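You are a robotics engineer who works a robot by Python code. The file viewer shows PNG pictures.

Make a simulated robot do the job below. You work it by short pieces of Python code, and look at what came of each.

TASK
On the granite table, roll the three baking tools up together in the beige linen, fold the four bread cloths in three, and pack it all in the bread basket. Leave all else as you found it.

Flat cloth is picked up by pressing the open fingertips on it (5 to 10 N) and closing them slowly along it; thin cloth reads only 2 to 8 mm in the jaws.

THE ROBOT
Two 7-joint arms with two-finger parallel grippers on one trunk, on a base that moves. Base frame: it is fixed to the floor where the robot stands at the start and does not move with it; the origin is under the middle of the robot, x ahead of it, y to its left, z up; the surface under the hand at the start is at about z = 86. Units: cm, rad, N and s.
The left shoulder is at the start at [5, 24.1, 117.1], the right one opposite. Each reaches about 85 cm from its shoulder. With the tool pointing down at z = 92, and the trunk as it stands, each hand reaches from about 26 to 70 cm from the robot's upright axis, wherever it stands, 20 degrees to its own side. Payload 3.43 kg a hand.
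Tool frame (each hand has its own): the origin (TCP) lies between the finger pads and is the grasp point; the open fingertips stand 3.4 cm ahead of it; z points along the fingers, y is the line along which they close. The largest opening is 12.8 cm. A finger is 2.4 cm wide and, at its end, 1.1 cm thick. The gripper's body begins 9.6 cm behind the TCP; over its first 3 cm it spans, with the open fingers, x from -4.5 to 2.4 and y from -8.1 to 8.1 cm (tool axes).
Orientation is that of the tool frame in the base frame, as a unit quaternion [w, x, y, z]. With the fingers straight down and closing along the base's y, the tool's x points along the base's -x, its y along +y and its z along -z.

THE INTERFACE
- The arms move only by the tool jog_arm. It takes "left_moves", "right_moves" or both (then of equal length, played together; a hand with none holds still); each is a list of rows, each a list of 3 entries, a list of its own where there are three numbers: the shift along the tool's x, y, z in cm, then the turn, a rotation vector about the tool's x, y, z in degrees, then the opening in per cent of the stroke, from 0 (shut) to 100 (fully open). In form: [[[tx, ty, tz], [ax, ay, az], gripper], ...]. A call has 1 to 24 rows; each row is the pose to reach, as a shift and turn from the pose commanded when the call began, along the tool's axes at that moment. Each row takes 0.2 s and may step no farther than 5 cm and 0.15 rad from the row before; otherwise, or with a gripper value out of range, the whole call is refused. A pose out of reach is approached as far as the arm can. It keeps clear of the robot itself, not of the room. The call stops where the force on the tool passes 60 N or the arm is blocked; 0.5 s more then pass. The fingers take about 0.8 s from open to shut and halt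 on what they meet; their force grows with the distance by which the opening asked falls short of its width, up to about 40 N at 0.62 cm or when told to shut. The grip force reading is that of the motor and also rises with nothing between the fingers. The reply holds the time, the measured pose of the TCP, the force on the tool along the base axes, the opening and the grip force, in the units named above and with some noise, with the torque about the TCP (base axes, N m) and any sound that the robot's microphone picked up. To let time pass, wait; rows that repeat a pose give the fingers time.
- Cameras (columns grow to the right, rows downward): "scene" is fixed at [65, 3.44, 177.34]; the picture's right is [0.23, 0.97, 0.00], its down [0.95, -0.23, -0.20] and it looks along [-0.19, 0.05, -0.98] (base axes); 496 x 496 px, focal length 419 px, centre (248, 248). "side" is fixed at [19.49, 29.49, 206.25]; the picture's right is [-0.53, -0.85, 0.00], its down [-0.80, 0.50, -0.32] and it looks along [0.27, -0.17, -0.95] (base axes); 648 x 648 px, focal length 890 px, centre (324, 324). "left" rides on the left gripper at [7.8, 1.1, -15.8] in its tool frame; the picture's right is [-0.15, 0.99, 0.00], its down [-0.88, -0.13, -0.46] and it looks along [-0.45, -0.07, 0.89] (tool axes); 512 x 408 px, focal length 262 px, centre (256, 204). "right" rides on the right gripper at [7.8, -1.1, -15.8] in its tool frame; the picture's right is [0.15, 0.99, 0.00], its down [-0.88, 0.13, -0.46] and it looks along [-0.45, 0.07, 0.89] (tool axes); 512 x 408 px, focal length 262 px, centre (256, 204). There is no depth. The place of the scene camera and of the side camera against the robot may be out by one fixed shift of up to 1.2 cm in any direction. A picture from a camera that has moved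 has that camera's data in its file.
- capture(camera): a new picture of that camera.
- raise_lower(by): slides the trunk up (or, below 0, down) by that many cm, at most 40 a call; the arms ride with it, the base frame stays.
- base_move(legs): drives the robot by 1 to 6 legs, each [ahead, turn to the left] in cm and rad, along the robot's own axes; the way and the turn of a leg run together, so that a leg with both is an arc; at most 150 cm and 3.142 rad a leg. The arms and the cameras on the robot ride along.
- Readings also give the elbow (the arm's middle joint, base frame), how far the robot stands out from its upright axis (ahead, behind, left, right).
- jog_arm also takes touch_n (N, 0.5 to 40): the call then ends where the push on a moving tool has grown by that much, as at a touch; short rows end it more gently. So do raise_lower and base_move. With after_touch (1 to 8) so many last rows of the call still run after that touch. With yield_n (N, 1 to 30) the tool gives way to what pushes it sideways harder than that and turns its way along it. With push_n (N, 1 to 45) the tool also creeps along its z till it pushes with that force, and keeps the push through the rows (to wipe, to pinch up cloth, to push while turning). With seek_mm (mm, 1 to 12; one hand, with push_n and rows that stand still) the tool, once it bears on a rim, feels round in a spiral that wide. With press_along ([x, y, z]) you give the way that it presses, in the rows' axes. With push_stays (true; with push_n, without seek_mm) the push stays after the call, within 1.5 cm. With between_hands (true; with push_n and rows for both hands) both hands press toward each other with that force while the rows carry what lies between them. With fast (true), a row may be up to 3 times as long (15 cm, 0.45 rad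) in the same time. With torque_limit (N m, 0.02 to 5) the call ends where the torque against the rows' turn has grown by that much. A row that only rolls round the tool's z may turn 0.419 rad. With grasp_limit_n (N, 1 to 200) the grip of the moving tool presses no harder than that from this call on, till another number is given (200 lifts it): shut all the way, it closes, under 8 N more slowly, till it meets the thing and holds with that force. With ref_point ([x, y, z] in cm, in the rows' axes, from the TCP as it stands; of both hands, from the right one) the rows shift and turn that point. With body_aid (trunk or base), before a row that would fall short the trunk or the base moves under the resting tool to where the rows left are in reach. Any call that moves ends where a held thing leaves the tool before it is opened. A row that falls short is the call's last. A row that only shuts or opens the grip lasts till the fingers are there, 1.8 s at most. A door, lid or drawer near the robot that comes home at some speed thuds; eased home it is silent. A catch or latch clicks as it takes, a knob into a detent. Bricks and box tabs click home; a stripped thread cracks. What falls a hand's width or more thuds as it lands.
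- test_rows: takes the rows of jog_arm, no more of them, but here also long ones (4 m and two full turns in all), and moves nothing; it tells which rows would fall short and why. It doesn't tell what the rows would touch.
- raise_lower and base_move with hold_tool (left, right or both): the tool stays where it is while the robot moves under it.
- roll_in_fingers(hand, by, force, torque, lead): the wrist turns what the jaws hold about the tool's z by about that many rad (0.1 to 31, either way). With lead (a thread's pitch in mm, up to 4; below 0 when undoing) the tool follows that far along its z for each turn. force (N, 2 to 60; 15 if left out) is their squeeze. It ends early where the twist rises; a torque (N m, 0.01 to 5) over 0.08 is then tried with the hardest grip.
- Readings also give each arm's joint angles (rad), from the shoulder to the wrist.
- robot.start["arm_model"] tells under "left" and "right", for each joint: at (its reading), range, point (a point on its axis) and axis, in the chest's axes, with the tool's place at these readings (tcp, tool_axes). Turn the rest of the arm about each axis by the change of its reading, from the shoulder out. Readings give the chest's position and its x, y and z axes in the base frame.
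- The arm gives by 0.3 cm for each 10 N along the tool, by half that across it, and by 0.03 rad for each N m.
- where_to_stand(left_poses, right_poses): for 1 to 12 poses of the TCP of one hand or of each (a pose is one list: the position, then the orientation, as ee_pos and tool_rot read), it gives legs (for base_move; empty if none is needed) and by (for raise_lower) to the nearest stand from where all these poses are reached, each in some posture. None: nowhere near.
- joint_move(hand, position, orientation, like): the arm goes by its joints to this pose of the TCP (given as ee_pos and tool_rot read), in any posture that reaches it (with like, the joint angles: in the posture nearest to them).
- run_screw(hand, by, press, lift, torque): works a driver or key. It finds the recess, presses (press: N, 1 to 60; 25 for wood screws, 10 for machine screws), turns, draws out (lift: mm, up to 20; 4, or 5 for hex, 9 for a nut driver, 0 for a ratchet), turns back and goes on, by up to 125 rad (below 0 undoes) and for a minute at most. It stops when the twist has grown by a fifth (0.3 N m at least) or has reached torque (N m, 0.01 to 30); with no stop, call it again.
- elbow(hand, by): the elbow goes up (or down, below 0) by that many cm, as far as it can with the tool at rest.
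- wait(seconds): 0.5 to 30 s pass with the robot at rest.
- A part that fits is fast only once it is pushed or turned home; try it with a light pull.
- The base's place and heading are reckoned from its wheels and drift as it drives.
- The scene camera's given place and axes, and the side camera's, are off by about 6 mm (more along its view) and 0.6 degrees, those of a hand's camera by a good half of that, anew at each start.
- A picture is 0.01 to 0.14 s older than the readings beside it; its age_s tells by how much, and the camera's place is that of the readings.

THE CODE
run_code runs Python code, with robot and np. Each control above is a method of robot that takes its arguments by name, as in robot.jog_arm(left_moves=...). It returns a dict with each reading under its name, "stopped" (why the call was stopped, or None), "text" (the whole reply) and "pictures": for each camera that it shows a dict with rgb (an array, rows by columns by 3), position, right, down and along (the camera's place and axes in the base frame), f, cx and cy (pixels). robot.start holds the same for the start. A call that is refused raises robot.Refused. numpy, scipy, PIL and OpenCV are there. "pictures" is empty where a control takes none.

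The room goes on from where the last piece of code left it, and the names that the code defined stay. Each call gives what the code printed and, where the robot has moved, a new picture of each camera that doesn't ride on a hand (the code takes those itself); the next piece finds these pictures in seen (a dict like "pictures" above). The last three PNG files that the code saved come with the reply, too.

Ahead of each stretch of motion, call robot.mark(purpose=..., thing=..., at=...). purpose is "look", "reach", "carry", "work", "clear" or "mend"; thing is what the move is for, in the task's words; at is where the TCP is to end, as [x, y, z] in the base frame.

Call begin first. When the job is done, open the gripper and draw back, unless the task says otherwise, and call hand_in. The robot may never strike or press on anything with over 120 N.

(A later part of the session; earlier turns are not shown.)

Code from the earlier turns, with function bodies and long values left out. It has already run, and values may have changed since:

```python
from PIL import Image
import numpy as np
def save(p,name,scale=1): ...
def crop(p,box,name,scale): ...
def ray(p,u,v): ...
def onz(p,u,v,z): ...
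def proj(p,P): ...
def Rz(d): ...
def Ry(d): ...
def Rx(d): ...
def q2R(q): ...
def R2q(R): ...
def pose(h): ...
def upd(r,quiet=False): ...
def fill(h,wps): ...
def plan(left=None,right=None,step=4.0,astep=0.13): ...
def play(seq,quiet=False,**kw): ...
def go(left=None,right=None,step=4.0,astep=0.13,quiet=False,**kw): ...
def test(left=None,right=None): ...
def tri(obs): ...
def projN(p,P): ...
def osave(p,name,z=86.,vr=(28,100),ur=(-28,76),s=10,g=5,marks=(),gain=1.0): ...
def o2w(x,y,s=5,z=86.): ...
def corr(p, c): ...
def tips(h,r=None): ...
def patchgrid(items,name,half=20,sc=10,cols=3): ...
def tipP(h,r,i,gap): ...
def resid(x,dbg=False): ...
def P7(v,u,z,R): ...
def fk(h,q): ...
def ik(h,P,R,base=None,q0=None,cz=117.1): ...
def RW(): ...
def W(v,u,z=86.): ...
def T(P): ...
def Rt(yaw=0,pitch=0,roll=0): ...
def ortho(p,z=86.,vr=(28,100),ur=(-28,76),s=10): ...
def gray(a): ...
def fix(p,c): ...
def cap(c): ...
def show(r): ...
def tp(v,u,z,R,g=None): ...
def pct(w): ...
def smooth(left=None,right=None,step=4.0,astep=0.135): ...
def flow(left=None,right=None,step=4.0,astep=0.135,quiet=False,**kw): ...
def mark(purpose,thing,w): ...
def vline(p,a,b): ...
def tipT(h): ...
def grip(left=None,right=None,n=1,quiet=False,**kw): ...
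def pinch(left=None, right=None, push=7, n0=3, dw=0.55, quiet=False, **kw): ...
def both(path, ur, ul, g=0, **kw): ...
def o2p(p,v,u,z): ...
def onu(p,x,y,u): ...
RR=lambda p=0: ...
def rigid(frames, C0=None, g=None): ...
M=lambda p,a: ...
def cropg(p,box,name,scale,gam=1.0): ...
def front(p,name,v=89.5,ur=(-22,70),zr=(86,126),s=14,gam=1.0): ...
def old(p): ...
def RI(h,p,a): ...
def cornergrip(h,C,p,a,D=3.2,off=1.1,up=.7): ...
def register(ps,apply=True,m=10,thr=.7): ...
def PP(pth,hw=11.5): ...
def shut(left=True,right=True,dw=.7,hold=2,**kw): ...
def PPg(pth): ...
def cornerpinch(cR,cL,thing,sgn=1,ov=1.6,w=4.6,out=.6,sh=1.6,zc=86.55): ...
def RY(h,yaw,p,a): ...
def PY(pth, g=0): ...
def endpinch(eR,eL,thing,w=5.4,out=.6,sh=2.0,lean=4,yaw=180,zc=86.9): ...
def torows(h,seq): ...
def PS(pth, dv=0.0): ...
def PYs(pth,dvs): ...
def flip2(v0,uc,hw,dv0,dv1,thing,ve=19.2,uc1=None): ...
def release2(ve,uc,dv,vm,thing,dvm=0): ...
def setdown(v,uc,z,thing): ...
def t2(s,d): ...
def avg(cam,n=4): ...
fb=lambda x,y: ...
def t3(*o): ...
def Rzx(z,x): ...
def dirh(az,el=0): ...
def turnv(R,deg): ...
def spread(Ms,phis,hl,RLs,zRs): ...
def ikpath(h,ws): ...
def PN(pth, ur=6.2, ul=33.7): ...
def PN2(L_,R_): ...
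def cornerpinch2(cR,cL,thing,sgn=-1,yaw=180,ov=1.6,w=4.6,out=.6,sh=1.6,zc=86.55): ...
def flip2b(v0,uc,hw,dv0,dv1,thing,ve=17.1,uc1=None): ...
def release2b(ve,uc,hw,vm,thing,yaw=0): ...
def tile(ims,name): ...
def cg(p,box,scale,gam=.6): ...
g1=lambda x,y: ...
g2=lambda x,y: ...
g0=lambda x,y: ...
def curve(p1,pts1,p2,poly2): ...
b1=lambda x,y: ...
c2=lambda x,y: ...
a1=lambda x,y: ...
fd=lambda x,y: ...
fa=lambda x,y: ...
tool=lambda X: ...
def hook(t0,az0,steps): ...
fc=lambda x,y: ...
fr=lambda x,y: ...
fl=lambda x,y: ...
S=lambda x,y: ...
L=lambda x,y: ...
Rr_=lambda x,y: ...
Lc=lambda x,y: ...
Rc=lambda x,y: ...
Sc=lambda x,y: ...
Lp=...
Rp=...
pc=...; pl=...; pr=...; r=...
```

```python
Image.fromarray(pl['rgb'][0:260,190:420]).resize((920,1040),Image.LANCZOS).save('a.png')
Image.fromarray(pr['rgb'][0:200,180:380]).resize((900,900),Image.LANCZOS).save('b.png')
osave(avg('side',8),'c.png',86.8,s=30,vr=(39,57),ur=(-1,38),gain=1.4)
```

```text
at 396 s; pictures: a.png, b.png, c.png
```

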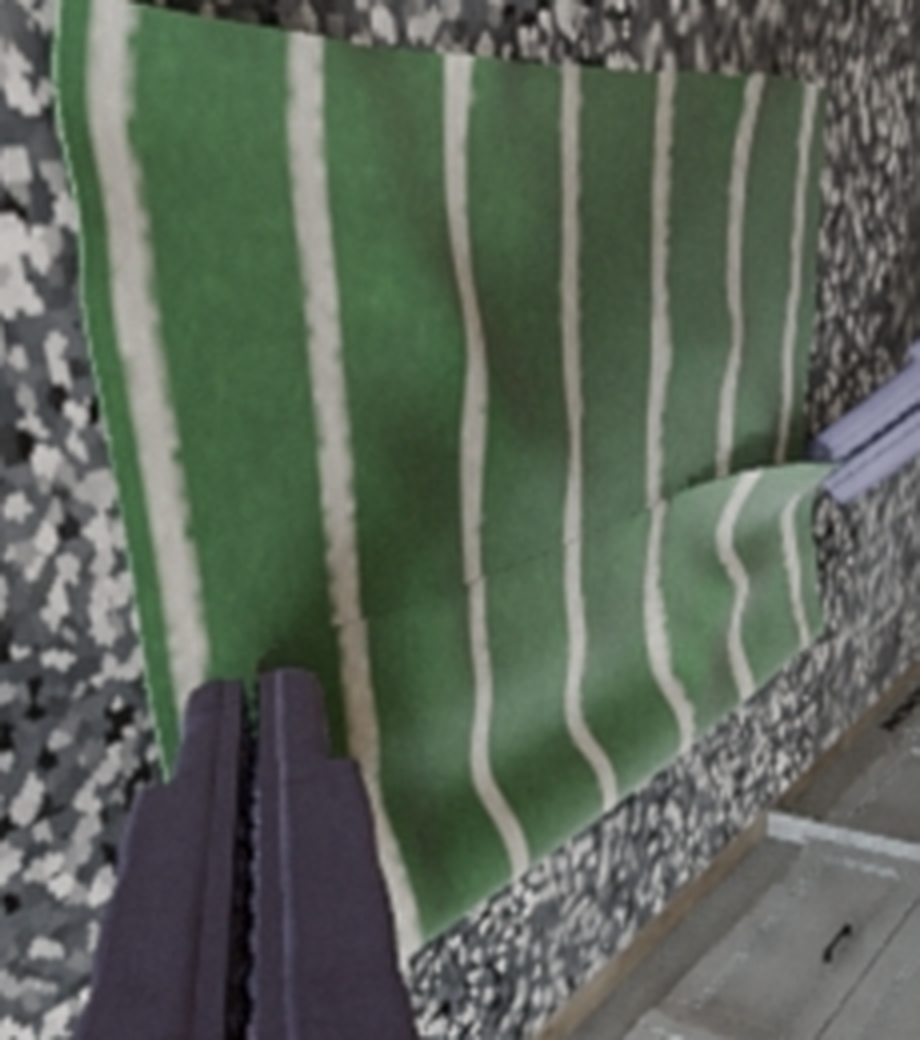

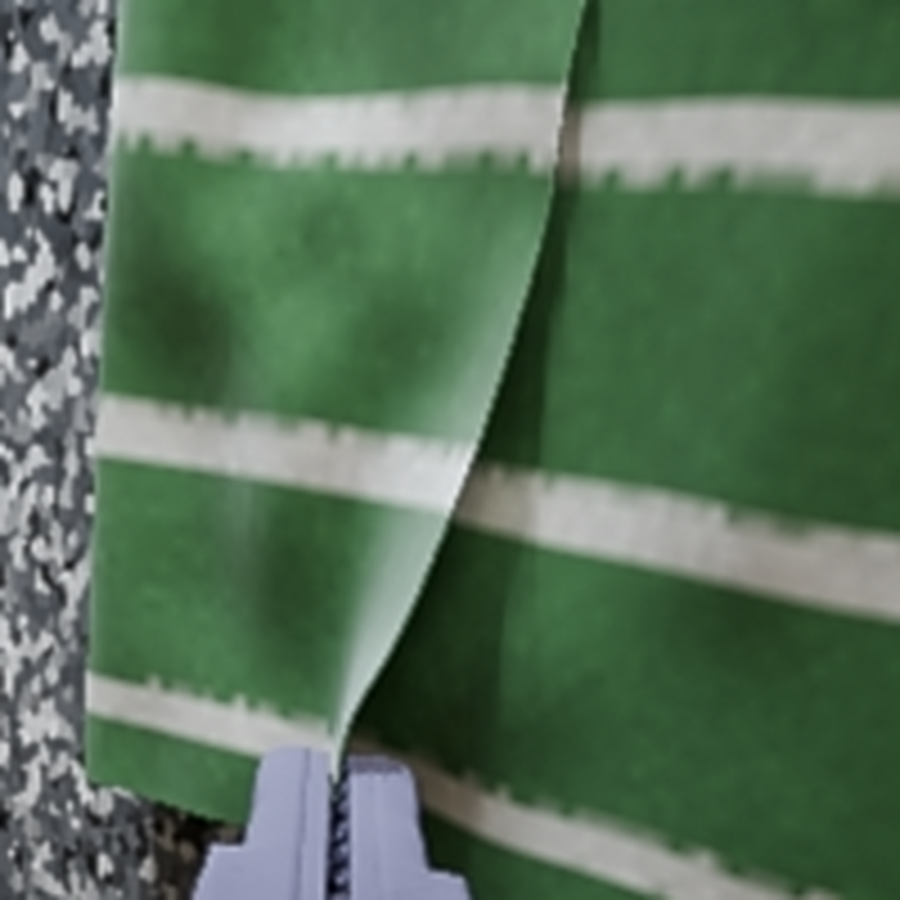

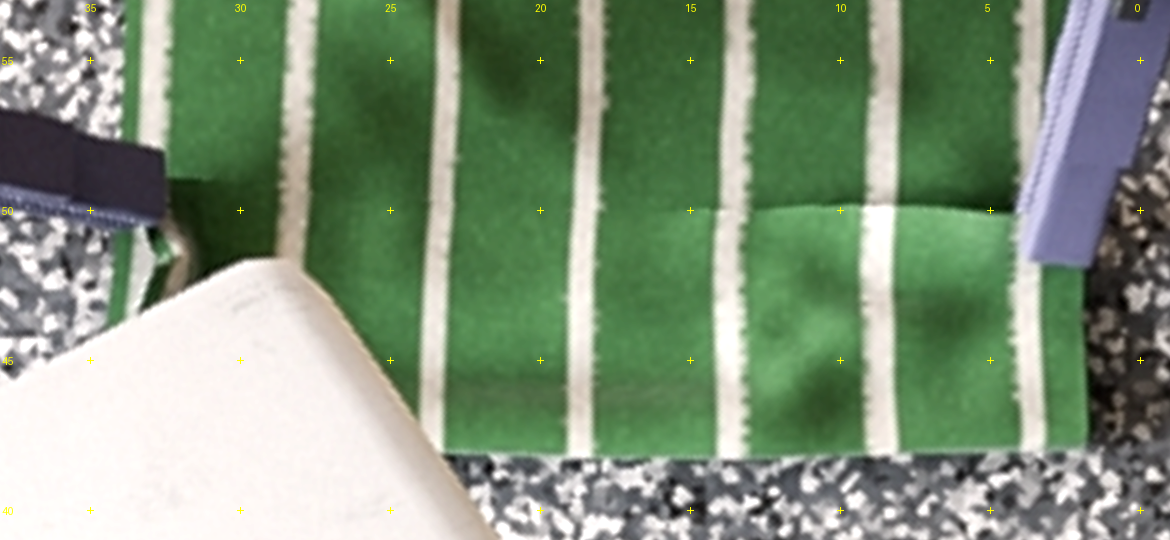

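```python
Lp=[tp(51.6,33.25,88.2,RY('left',180,0,45),0),tp(52.6,33.25,88.0,RY('left',180,0,45),0)]
Rp=[tp(49.7,3.1,87.9,RY('right',90,-40,5),0),tp(50.4,3.05,87.7,RY('right',90,-40,5),0)]
mark('work','green bread cloth',Rp[-1])
r=flow(left=Lp,right=Rp,step=.8,astep=.14)
pl,pr,ps,pc=avg('left'),avg('right'),avg('side'),avg('scene')
tile_=Image.new('RGB',(1024,408)); tile_.paste(Image.fromarray(pl['rgb']),(0,0)); tile_.paste(Image.fromarray(pr['rgb']),(512,0)); tile_.resize((1536,612),Image.LANCZOS).save('a.png')
osave(ps,'b.png',86.6,s=22,vr=(38,66),ur=(-3,40),gain=1.3); osave(pc,'c.png',86.6,s=22,vr=(38,66),ur=(-3,40),gain=1.3)
```

```text
t=396.6 stopped=None chest=[ 12.6  23.4 123. ]
 left: vuz=[52.61 35.56 90.43] tip=[52.61 33.16 88.02] z=[ 0.   -0.71 -0.71] y=[-0.   -0.71  0.71] F=[2.1 0.7 1.5] w=0.14 gf=39.8 j=[1.58, 0.99, -2.12, 1.91, -0.88, 0.55, 0.31] el=[ 36.  72. 122.]
 right: vuz=[52.56  2.77 90.34] tip=[50.37  3.06 87.76] z=[-0.64  0.08 -0.76] y=[ 0.76 -0.   -0.65] F=[ 1.1 -1.4  0.9] w=0.17 gf=22.8 j=[1.45, 0.54, -1.87, 1.22, -1.05, 1.72, -0.92] el=[ 45. -15. 119.]
  >> left joints allow a turn about the tool's z of: [3.491, -3.142] | right joints allow a turn about the tool's z of: [4.189, -2.094]
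at 397 s; pictures: scene, side, a.png, b.png, c.png
```

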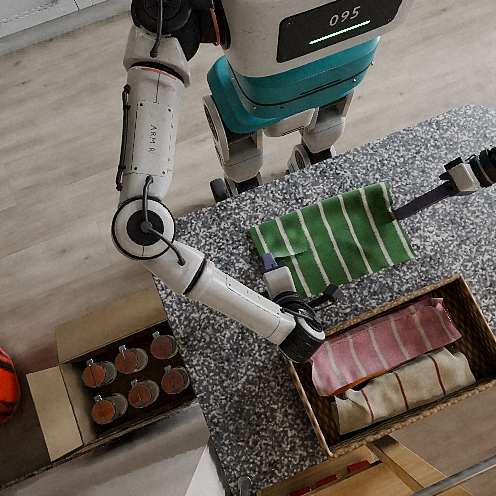

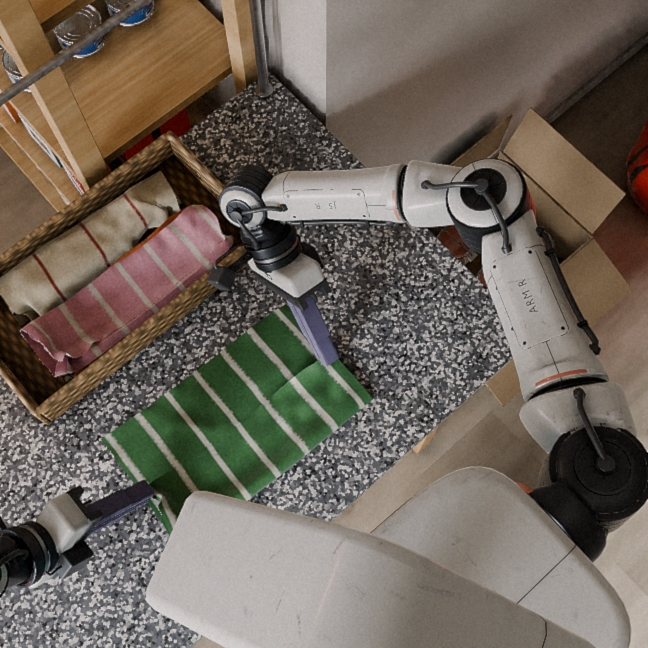

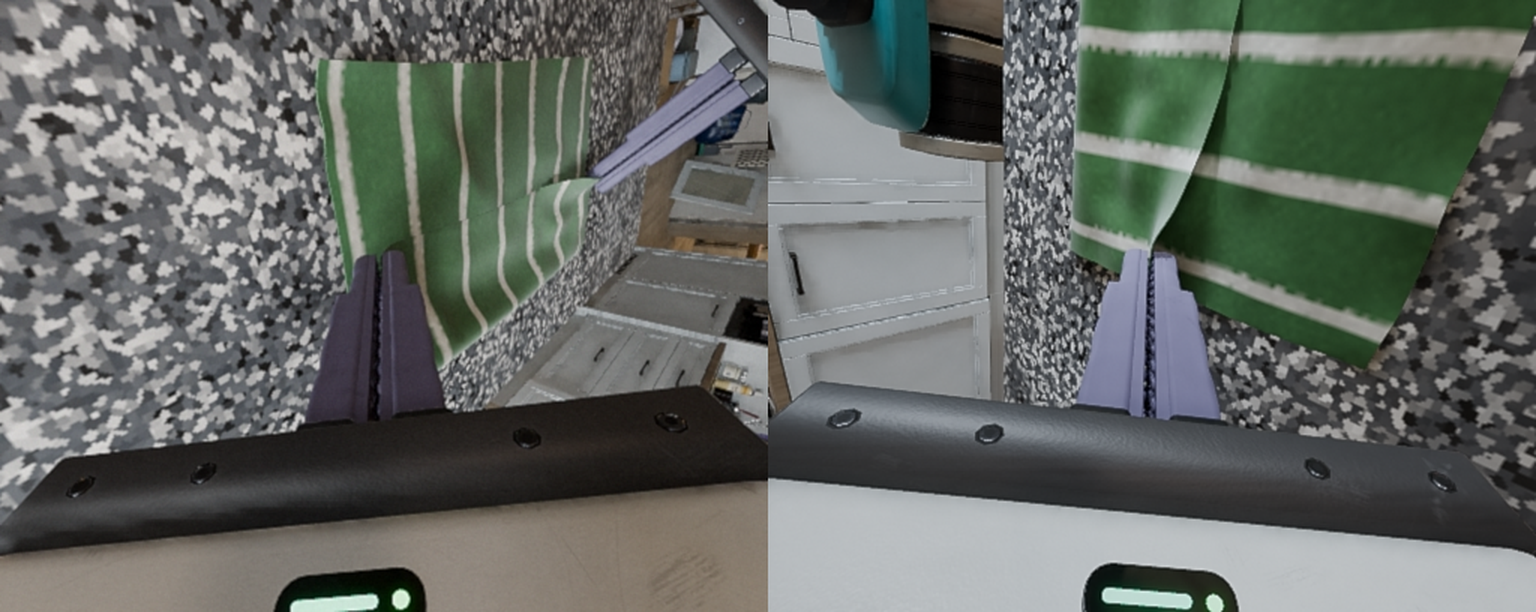

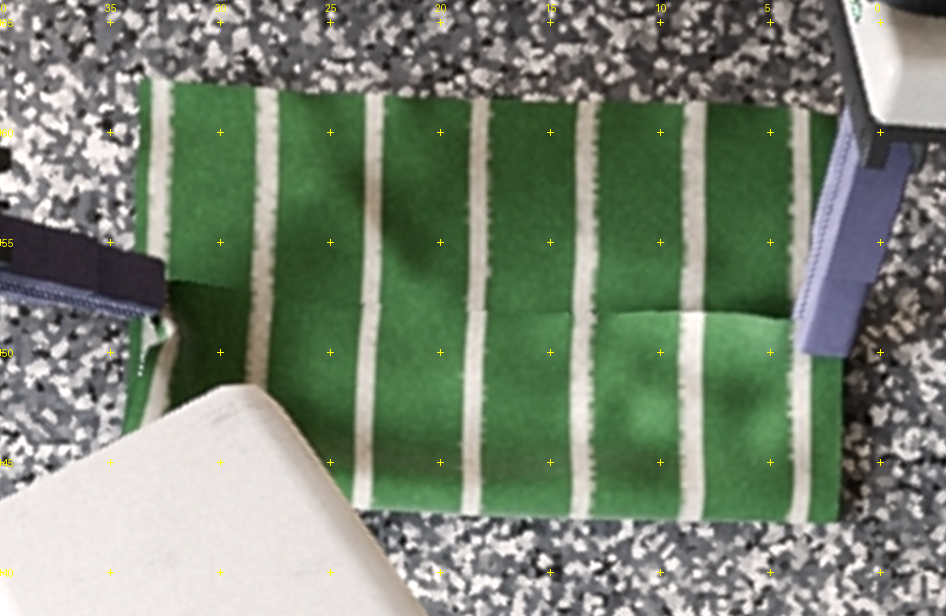

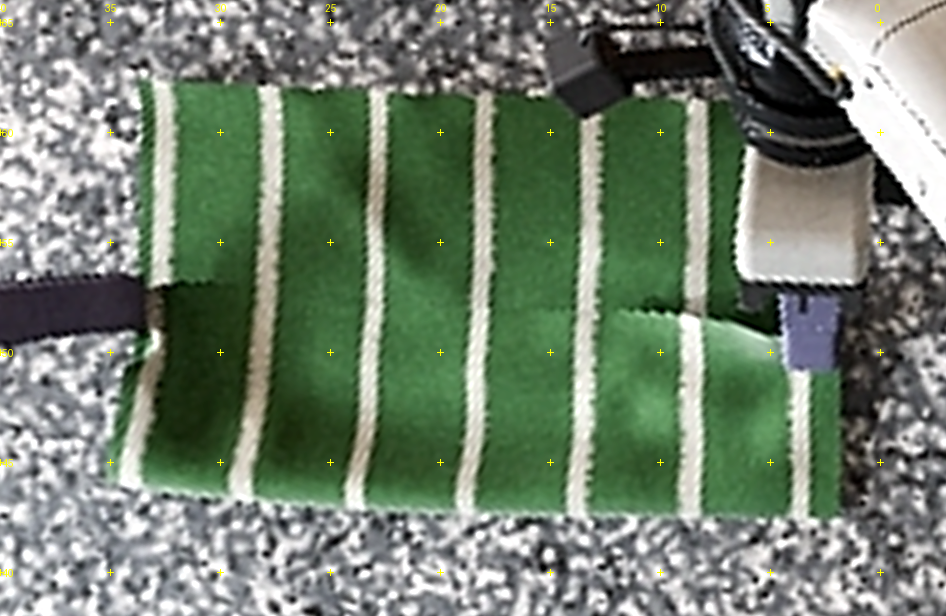

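```python
RL=RY('left',180,0,45); RR=RY('right',90,-40,5)
P={'left':[tp(52.6,33.3,88.05,RL,0),tp(52.6,33.45,88.35,RL,pct(1.5)),tp(52.6,33.7,88.7,RL,pct(2.6)),tp(52.6,34.1,88.8,RL,pct(2.6))],
   'right':[tp(50.4,3.05,87.75,RR,0),tp(50.5,3.0,88.05,RR,pct(1.3)),tp(50.7,2.95,88.4,RR,pct(2.2)),tp(51.1,2.9,88.6,RR,pct(2.2))]}
Q={'left':[tp(52.7,36.8,89.7,RY('left',180,0,42),pct(2.6)),tp(57,37,92.5,RY('left',180,0,24),pct(3.6)),tp(61.7,33.4,91,RY('left',180,0,2),pct(4.6))],
   'right':[tp(54,2.3,89.7,RY('right',92,-38,5),pct(2.2)),tp(57.3,2.2,92.5,RY('right',130,-18,3),pct(3.4)),tp(60.3,3.7,91,RY('right',180,0,0),pct(4.6))]}
r=test(left=P['left']+Q['left'],right=P['right']+Q['right'])
if 'every row' in r['text']:
    mark('clear','green bread cloth',Q['right'][-1]); play(P,quiet=True); flow(**Q,step=[1.4,2.5,3],astep=.14)
    pl,pr,ps,pc=avg('left'),avg('right'),avg('side'),avg('scene')
    tile_=Image.new('RGB',(1024,408)); tile_.paste(Image.fromarray(pl['rgb']),(0,0)); tile_.paste(Image.fromarray(pr['rgb']),(512,0)); tile_.resize((1536,612),Image.LANCZOS).save('a.png')
    osave(ps,'b.png',86.4,s=22,vr=(38,66),ur=(-3,40),gain=1.3); osave(pc,'c.png',86.4,s=22,vr=(38,66),ur=(-3,40),gain=1.3)
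```

```text
every row is in reach
t=401.2 stopped=None chest=[ 12.6  23.4 122.9]
 left: vuz=[61.62 33.49 94.32] tip=[61.61 33.37 90.92] z=[-0.   -0.03 -1.  ] y=[ 0.   -1.    0.03] F=[ 2.1 -0.5  1.2] w=4.64 gf=0.1 j=[1.91, 0.34, -2.22, 1.56, -1.18, 1.04, 1.02] el=[ 46.  56. 132.]
 right: vuz=[60.27  3.7  94.41] tip=[60.29  3.71 91.01] z=[ 0.01  0.   -1.  ] y=[ 0. -1. -0.] F=[ 0.5 -2.3 -1.4] w=4.67 gf=0.1 j=[1.81, 0.66, -2.05, 1.71, -1.42, 1.22, 0.97] el=[ 43. -19. 128.]
  >> left joints allow a turn about the tool's z of: [4.014, -2.094] | right joints allow a turn about the tool's z of: [2.094, -3.84]
at 401 s; pictures: scene, side, a.png, b.png, c.png
```

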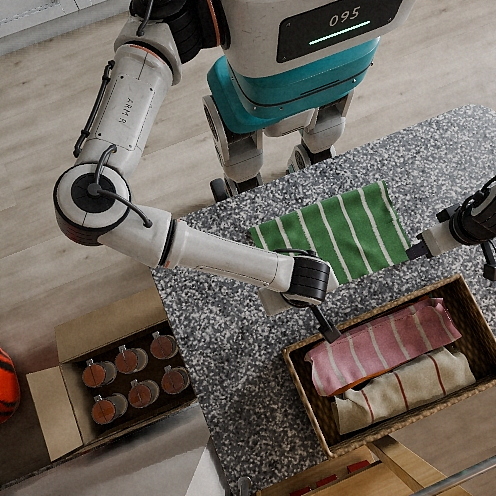

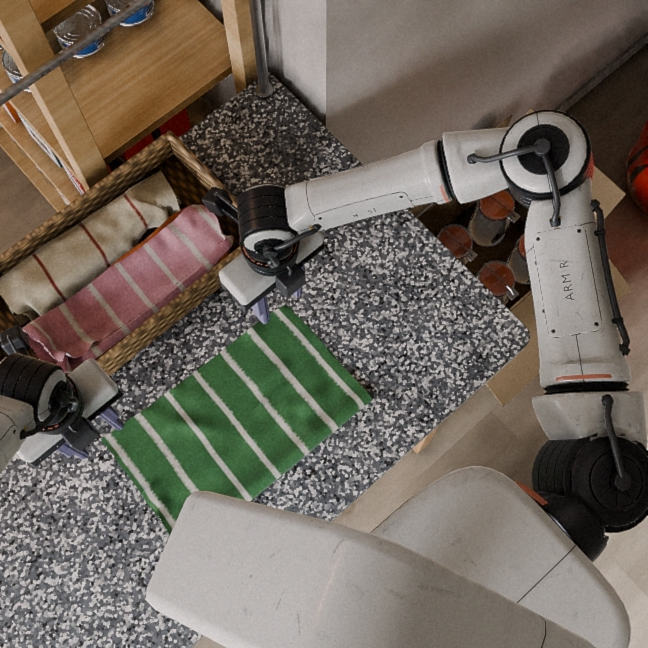

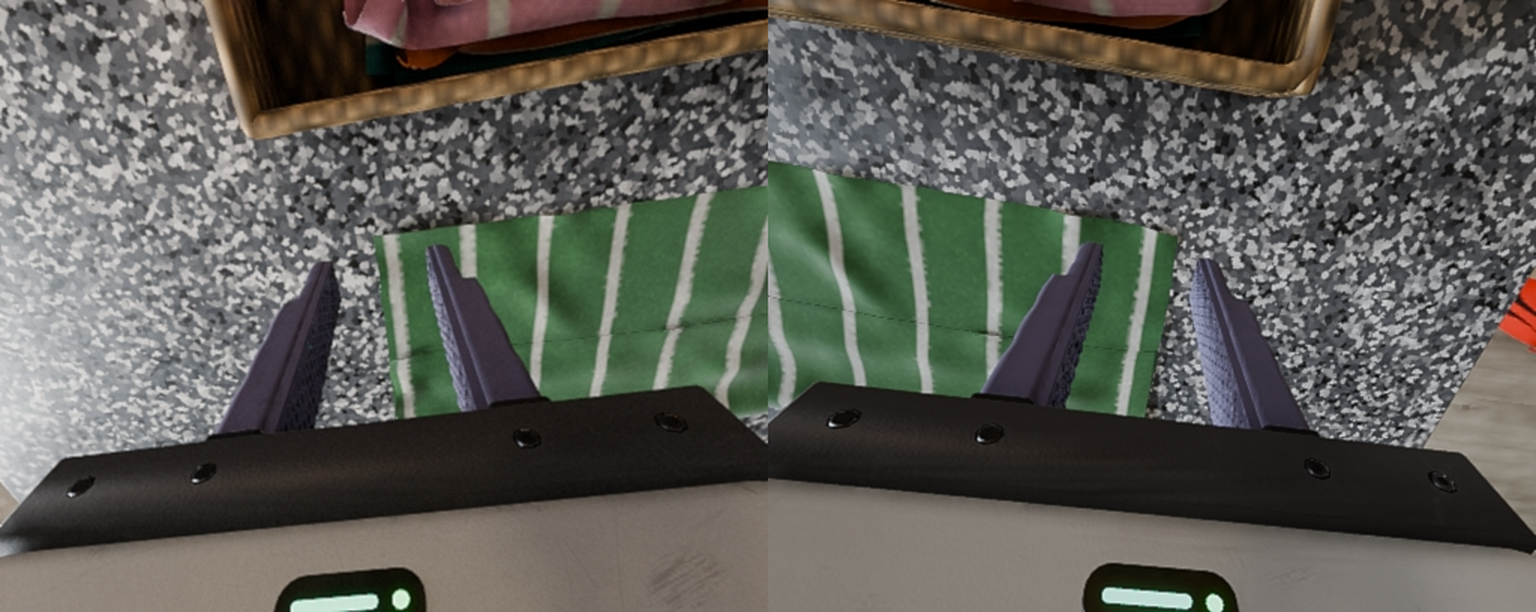

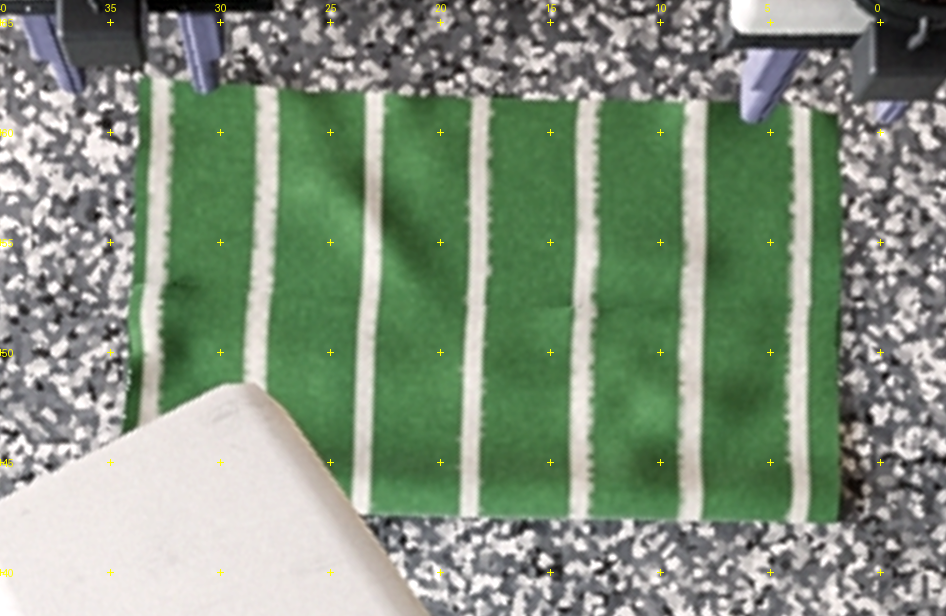

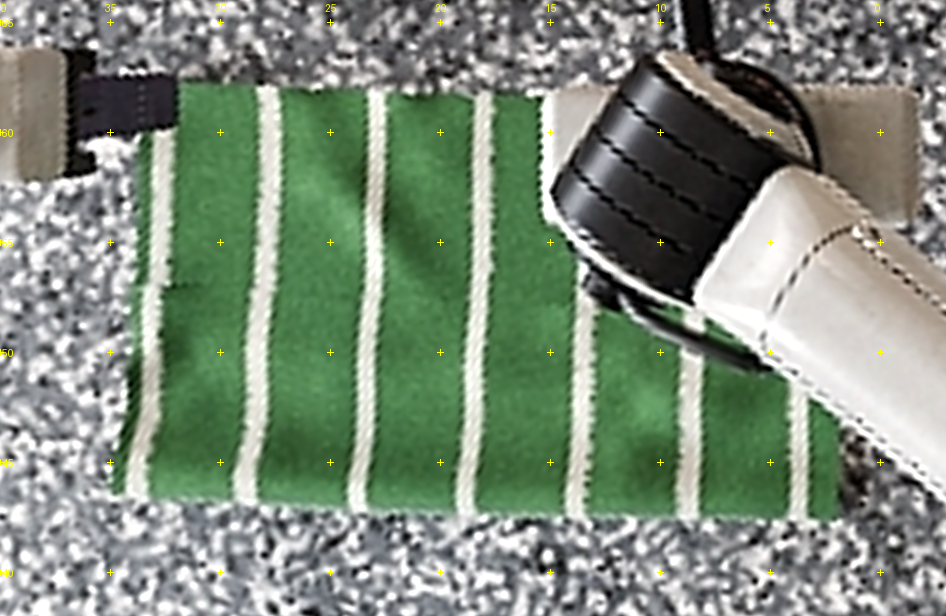

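```python
cL=T(onz(pl,375/1.5,236/1.5,86.2)); cR=T(onz(pr,(1178-768)/1.5,235/1.5,86.2)); print(cL,cR)
print('hemL',T(onz(pl,391/1.5,359/1.5,86.4)),'hemR',T(onz(pr,(1160-768)/1.5,350/1.5,86.4)))
```

```text
[62.28602824 33.57678923 86.2       ] [61.01082035  2.06537723 86.2       ]
hemL [53.10730499 33.90472126 86.4       ] hemR [52.5463217   1.87486241 86.4       ]
at 401 s; pictures: none, as the robot has not moved
```

```python
r=cornerpinch2((60.95,2.0),(62.3,33.6),'green bread cloth')
pl,pr=avg('left'),avg('right')
tile_=Image.new('RGB',(1024,408)); tile_.paste(Image.fromarray(pl['rgb']),(0,0)); tile_.paste(Image.fromarray(pr['rgb']),(512,0)); tile_.resize((1536,612),Image.LANCZOS).save('a.png')
print(tipT('left'),tipT('right'))
```

```text
t=405.4 stopped=None chest=[ 12.5  23.4 122.9]
 left: vuz=[61.98 30.26 89.51] tip=[61.98 30.24 86.11] z=[-0. -0. -1.] y=[ 0. -1.  0.] F=[1.  1.3 9.6] w=0.26 gf=9.3 j=[1.77, 0.22, -2.2, 1.44, -1.25, 1.03, 1.08] el=[ 48.  52. 128.]
 right: vuz=[60.6   5.34 89.54] tip=[60.61  5.34 86.14] z=[ 0. -0. -1.] y=[-0. -1.  0.] F=[ 1.4 -1.   8.2] w=0.23 gf=40.0 j=[1.72, 0.58, -2.09, 1.64, -1.47, 1.13, 1.0] el=[ 44. -16. 126.]
  >> left joints allow a turn about the tool's z of: [4.014, -2.094] | right joints allow a turn about the tool's z of: [2.094, -4.014]
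[61.97910212 30.24161556 86.1100272 ] [60.60983875  5.33812421 86.1400068 ]
at 405 s; pictures: scene, side, a.png
```

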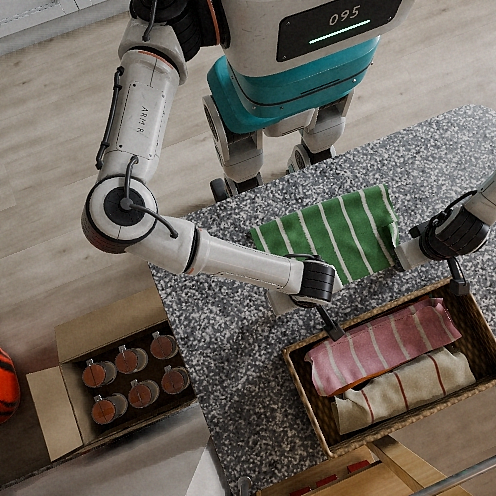

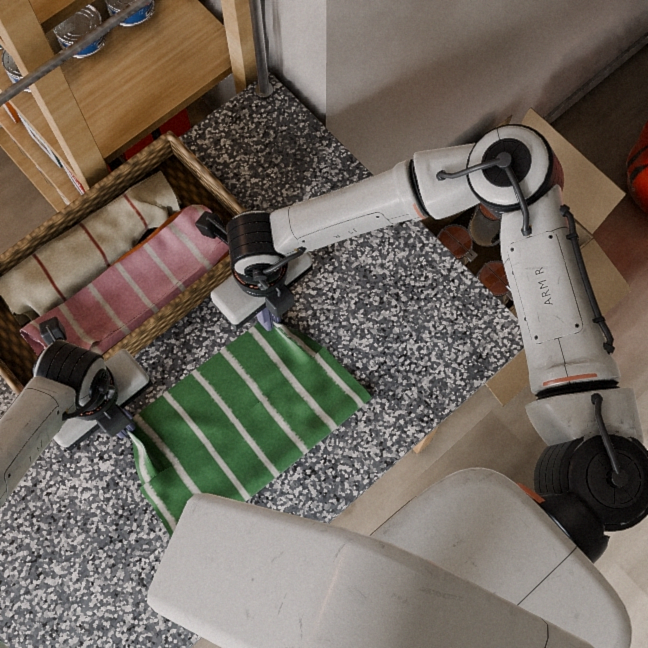

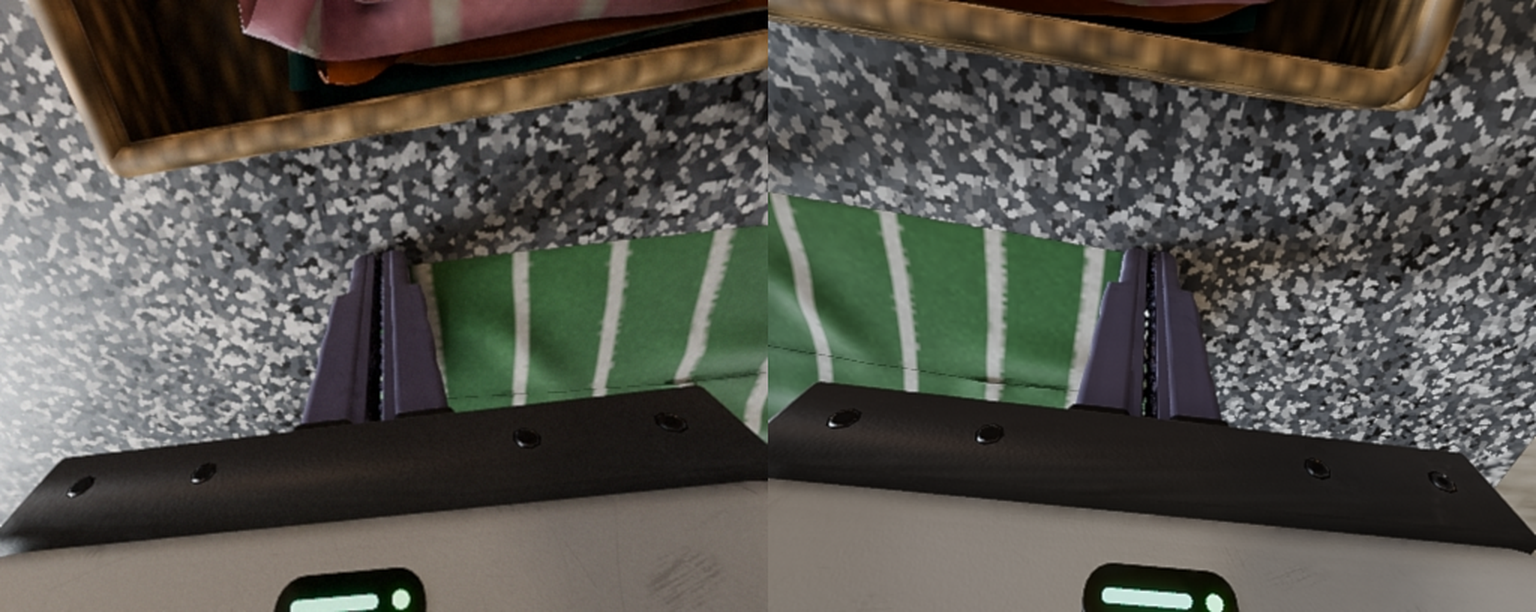

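```python
r=flip2b(61.3,17.8,12.45,-1.37,-1.2,'green bread cloth',ve=16.6,uc1=18.2)
pl,pr,ps,pc=avg('left'),avg('right'),avg('side'),avg('scene')
tile_=Image.new('RGB',(1024,408)); tile_.paste(Image.fromarray(pl['rgb']),(0,0)); tile_.paste(Image.fromarray(pr['rgb']),(512,0)); tile_.resize((1536,612),Image.LANCZOS).save('a.png')
osave(ps,'b.png',86.9,s=22,vr=(38,66),ur=(-3,40),gain=1.3); osave(pc,'c.png',86.9,s=22,vr=(38,66),ur=(-3,40),gain=1.3)
```

```text
every row is in reach
t=411.5 stopped=None chest=[ 12.6  23.4 122.9]
 left: vuz=[45.41 33.27 90.54] tip=[45.39 30.87 88.13] z=[-0.   -0.71 -0.71] y=[ 0.    0.71 -0.71] F=[ 4.7 -4.4  2.3] w=0.29 gf=10.3 j=[1.22, 1.13, -1.75, 2.17, -1.43, 0.6, -2.38] el=[ 32.  75. 117.]
 right: vuz=[44.1   3.19 90.55] tip=[44.1   5.58 88.13] z=[-0.    0.7  -0.71] y=[0.01 0.71 0.7 ] F=[3.1 4.1 0.5] w=0.2 gf=39.9 j=[1.13, 1.42, -1.67, 2.12, -1.09, 0.74, -2.87] el=[ 23. -31. 120.]
  >> left joints allow a turn about the tool's z of: [0.524, -5.934] | right joints allow a turn about the tool's z of: [5.934, 0.0]
at 411 s; pictures: scene, side, a.png, b.png, c.png
```

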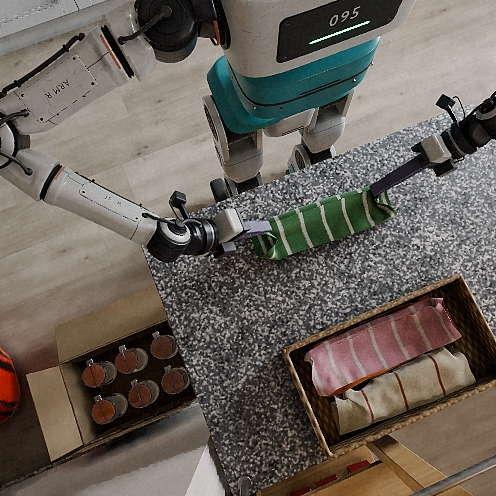

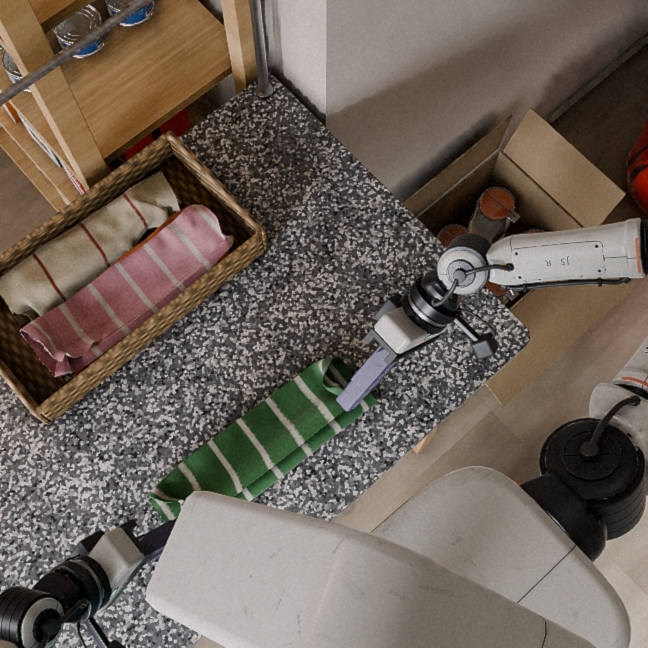

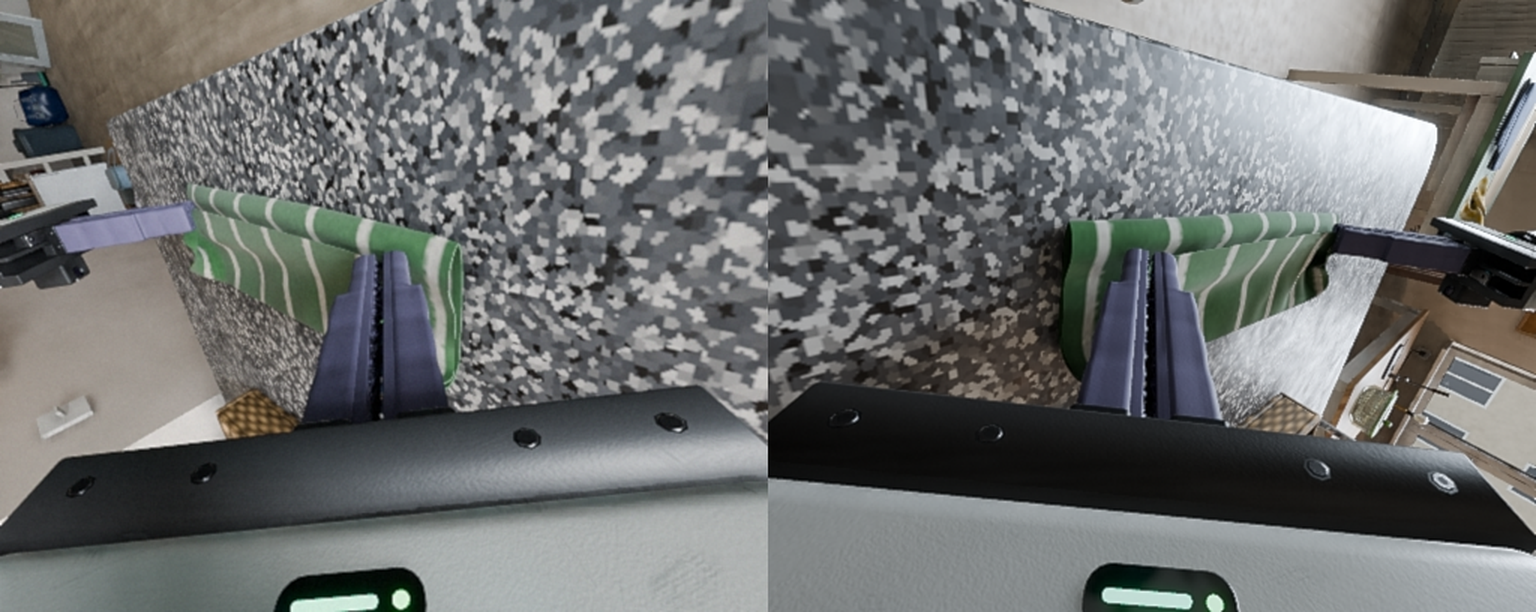

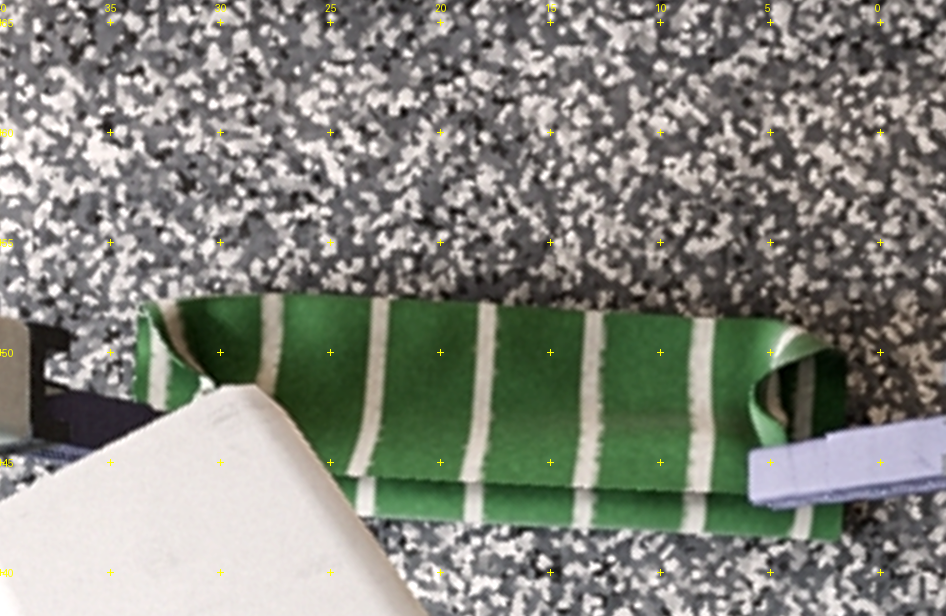

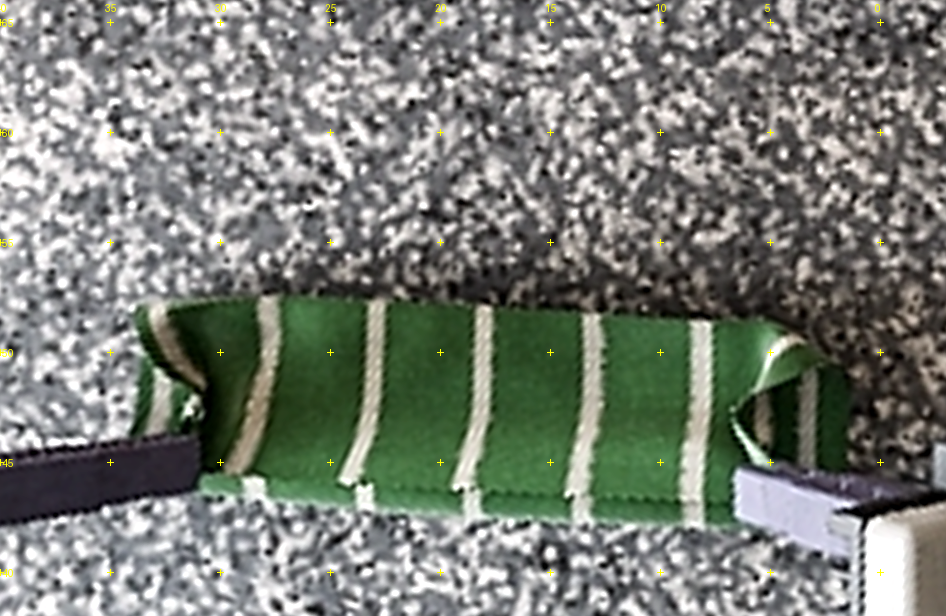

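```python
ve,uc,hw,vm=44.65,17.95,12.6,47.1
P=PYs([(ve,uc+.1,hw+.1,88.1,0,0,45,0),(ve,uc,hw+.2,88.4,0,0,45,1.6),(ve,uc,hw+.4,88.7,0,0,45,2.8),(ve,uc,hw+.7,88.8,0,0,45,2.8)],[-1.25]*4)
Q=PYs([(ve+.1,uc,hw+3.4,89.7,0,0,42,2.8),((ve+vm)/2,uc,hw+4.2,92.5,0,0,25,4),(vm,uc,hw+1.8,92,0,0,5,5.4)],[-1.25]*3)
r=test(left=P['left']+Q['left'],right=P['right']+Q['right'])
if 'every row' in r['text']:
    mark('clear','green bread cloth',Q['right'][-1]); play(P,quiet=True); flow(**Q,step=[1.4,2.5,3],astep=.14)
    pl,pr,ps,pc=avg('left'),avg('right'),avg('side'),avg('scene')
    tile_=Image.new('RGB',(1024,408)); tile_.paste(Image.fromarray(pl['rgb']),(0,0)); tile_.paste(Image.fromarray(pr['rgb']),(512,0)); tile_.resize((1536,612),Image.LANCZOS).save('a.png')
    osave(ps,'b.png',86.9,s=22,vr=(38,66),ur=(-3,40),gain=1.3); osave(pc,'c.png',86.9,s=22,vr=(38,66),ur=(-3,40),gain=1.3)
```

```text
every row is in reach
t=414.6 stopped=None chest=[ 12.6  23.4 122.9]
 left: vuz=[47.71 32.73 95.38] tip=[47.7  32.42 91.99] z=[-0.   -0.09 -1.  ] y=[-0.    1.   -0.09] F=[ 0.7 -0.4  1.2] w=5.39 gf=0.0 j=[1.6, 0.64, -1.74, 2.14, -1.62, 1.34, -1.64] el=[ 44.  64. 123.]
 right: vuz=[46.44  3.28 95.39] tip=[46.44  3.57 92.  ] z=[ 0.    0.08 -1.  ] y=[-0.    1.    0.08] F=[0.6 0.2 0.1] w=5.39 gf=0.0 j=[1.47, 1.03, -1.61, 2.28, -1.67, 1.43, -1.9] el=[ 35. -26. 121.]
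  >> left joints allow a turn about the tool's z of: [1.222, -4.538] | right joints allow a turn about the tool's z of: [4.887, -1.047]
at 415 s; pictures: scene, side, a.png, b.png, c.png
```

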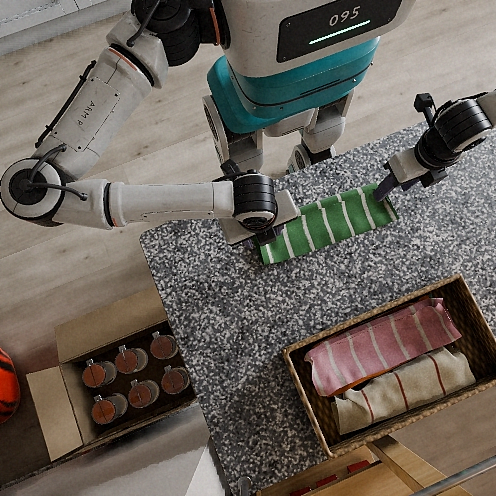

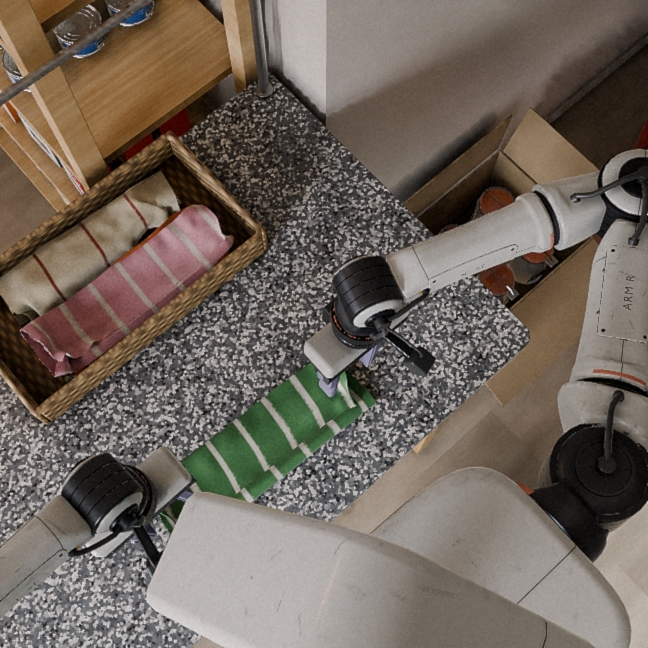

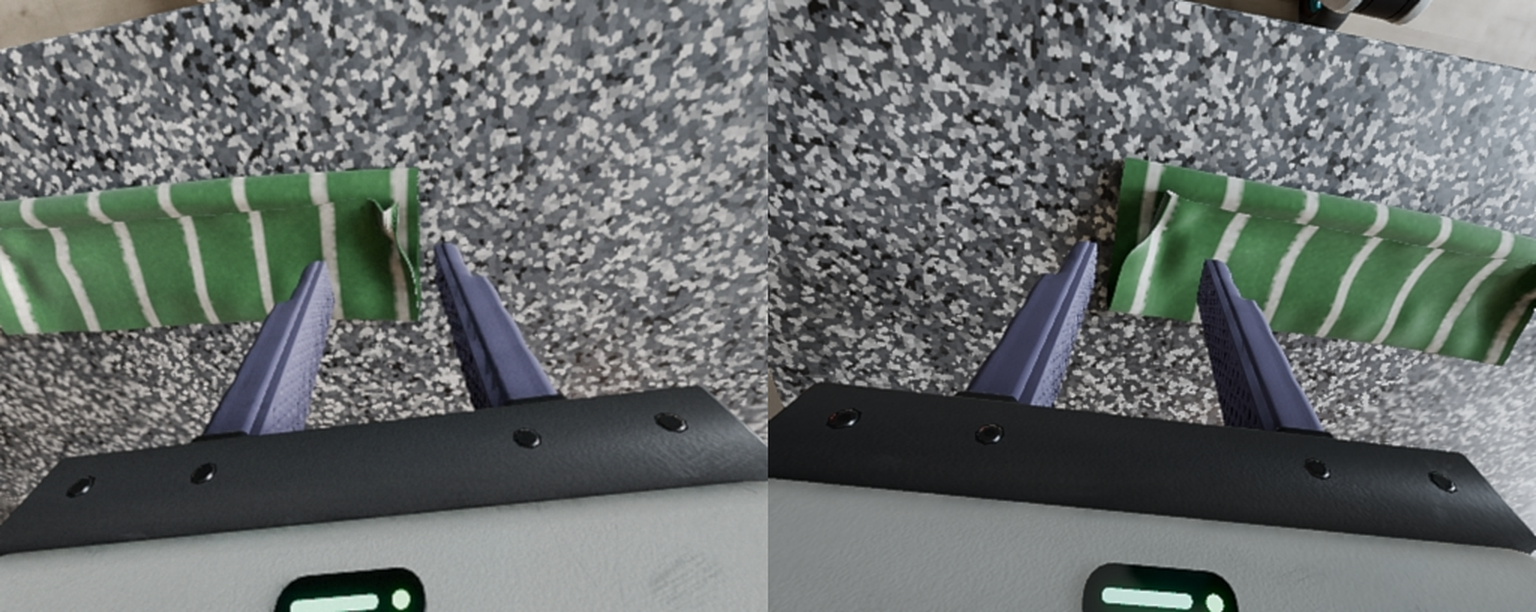

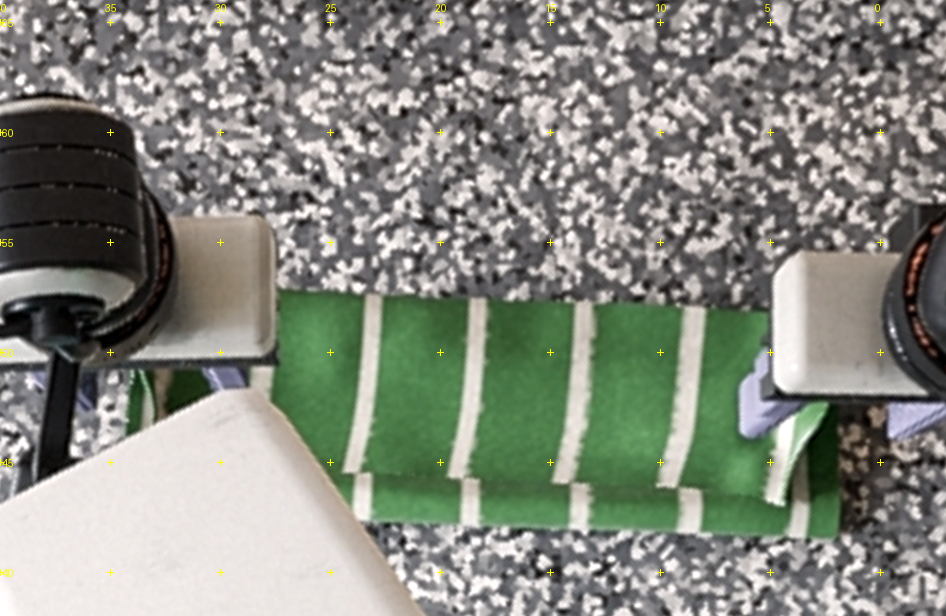

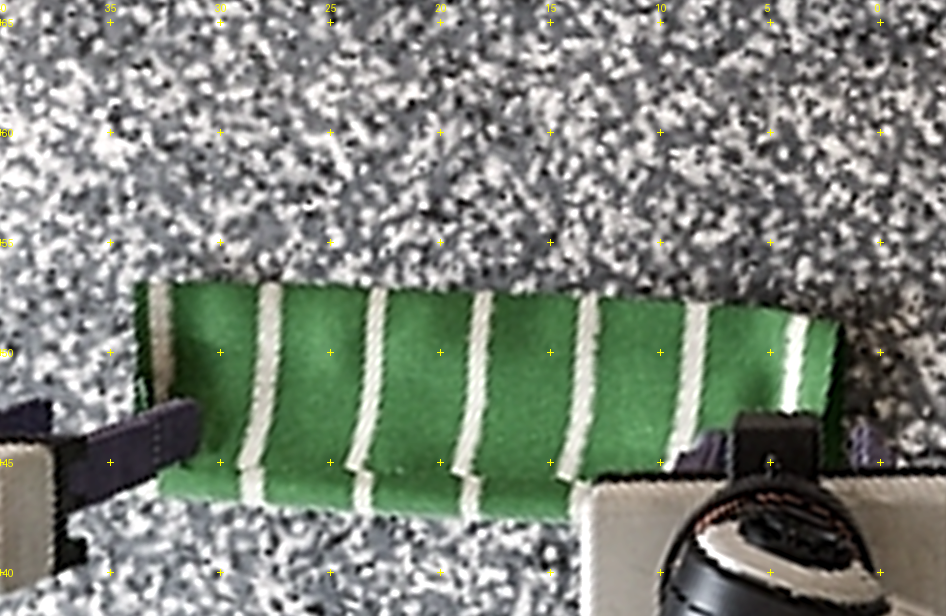

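```python
Image.fromarray(pl['rgb'][95:235,170:310]).resize((840,840),Image.LANCZOS).save('a.png')
Image.fromarray(pr['rgb'][90:230,200:340]).resize((840,840),Image.LANCZOS).save('b.png')
Image.fromarray(ps['rgb'][350:440,300:390]).resize((810,810),Image.LANCZOS).save('c.png')
for q in [(419,167),(420,320)]: print('L',T(onz(pl,q[0]/1.5,q[1]/1.5,86.5)))
for q in [(1124,157),(1111,313)]: print('R',T(onz(pr,(q[0]-768)/1.5,q[1]/1.5,86.5)))
for z in (87,88,89,90): print(z,T(onz(pl,368/1.5,200/1.5,z)),T(onz(pl,397/1.5,205/1.5,z)),T(onz(pr,(1170-768)/1.5,190/1.5,z)))
```

```text
L [43.36619012 34.74614514 86.5       ]
L [53.66837951 33.70910201 86.5       ]
R [41.65996569  1.82222274 86.5       ]
R [52.06232602  2.08929135 86.5       ]
87 [44.77744749 31.49949993 87.        ] [45.29989641 33.20735188 87.        ] [43.07536487  4.73905764 87.        ]
88 [44.57709192 31.66164505 88.        ] [45.07775267 33.2982729  88.        ] [42.89268433  4.58500208 88.        ]
89 [44.37673634 31.82379016 89.        ] [44.85560894 33.38919392 89.        ] [42.71000379  4.43094653 89.        ]
90 [44.17638077 31.98593528 90.        ] [44.63346521 33.48011495 90.        ] [42.52732325  4.27689097 90.        ]
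at 415 s; pictures: a.png, b.png, c.png
```

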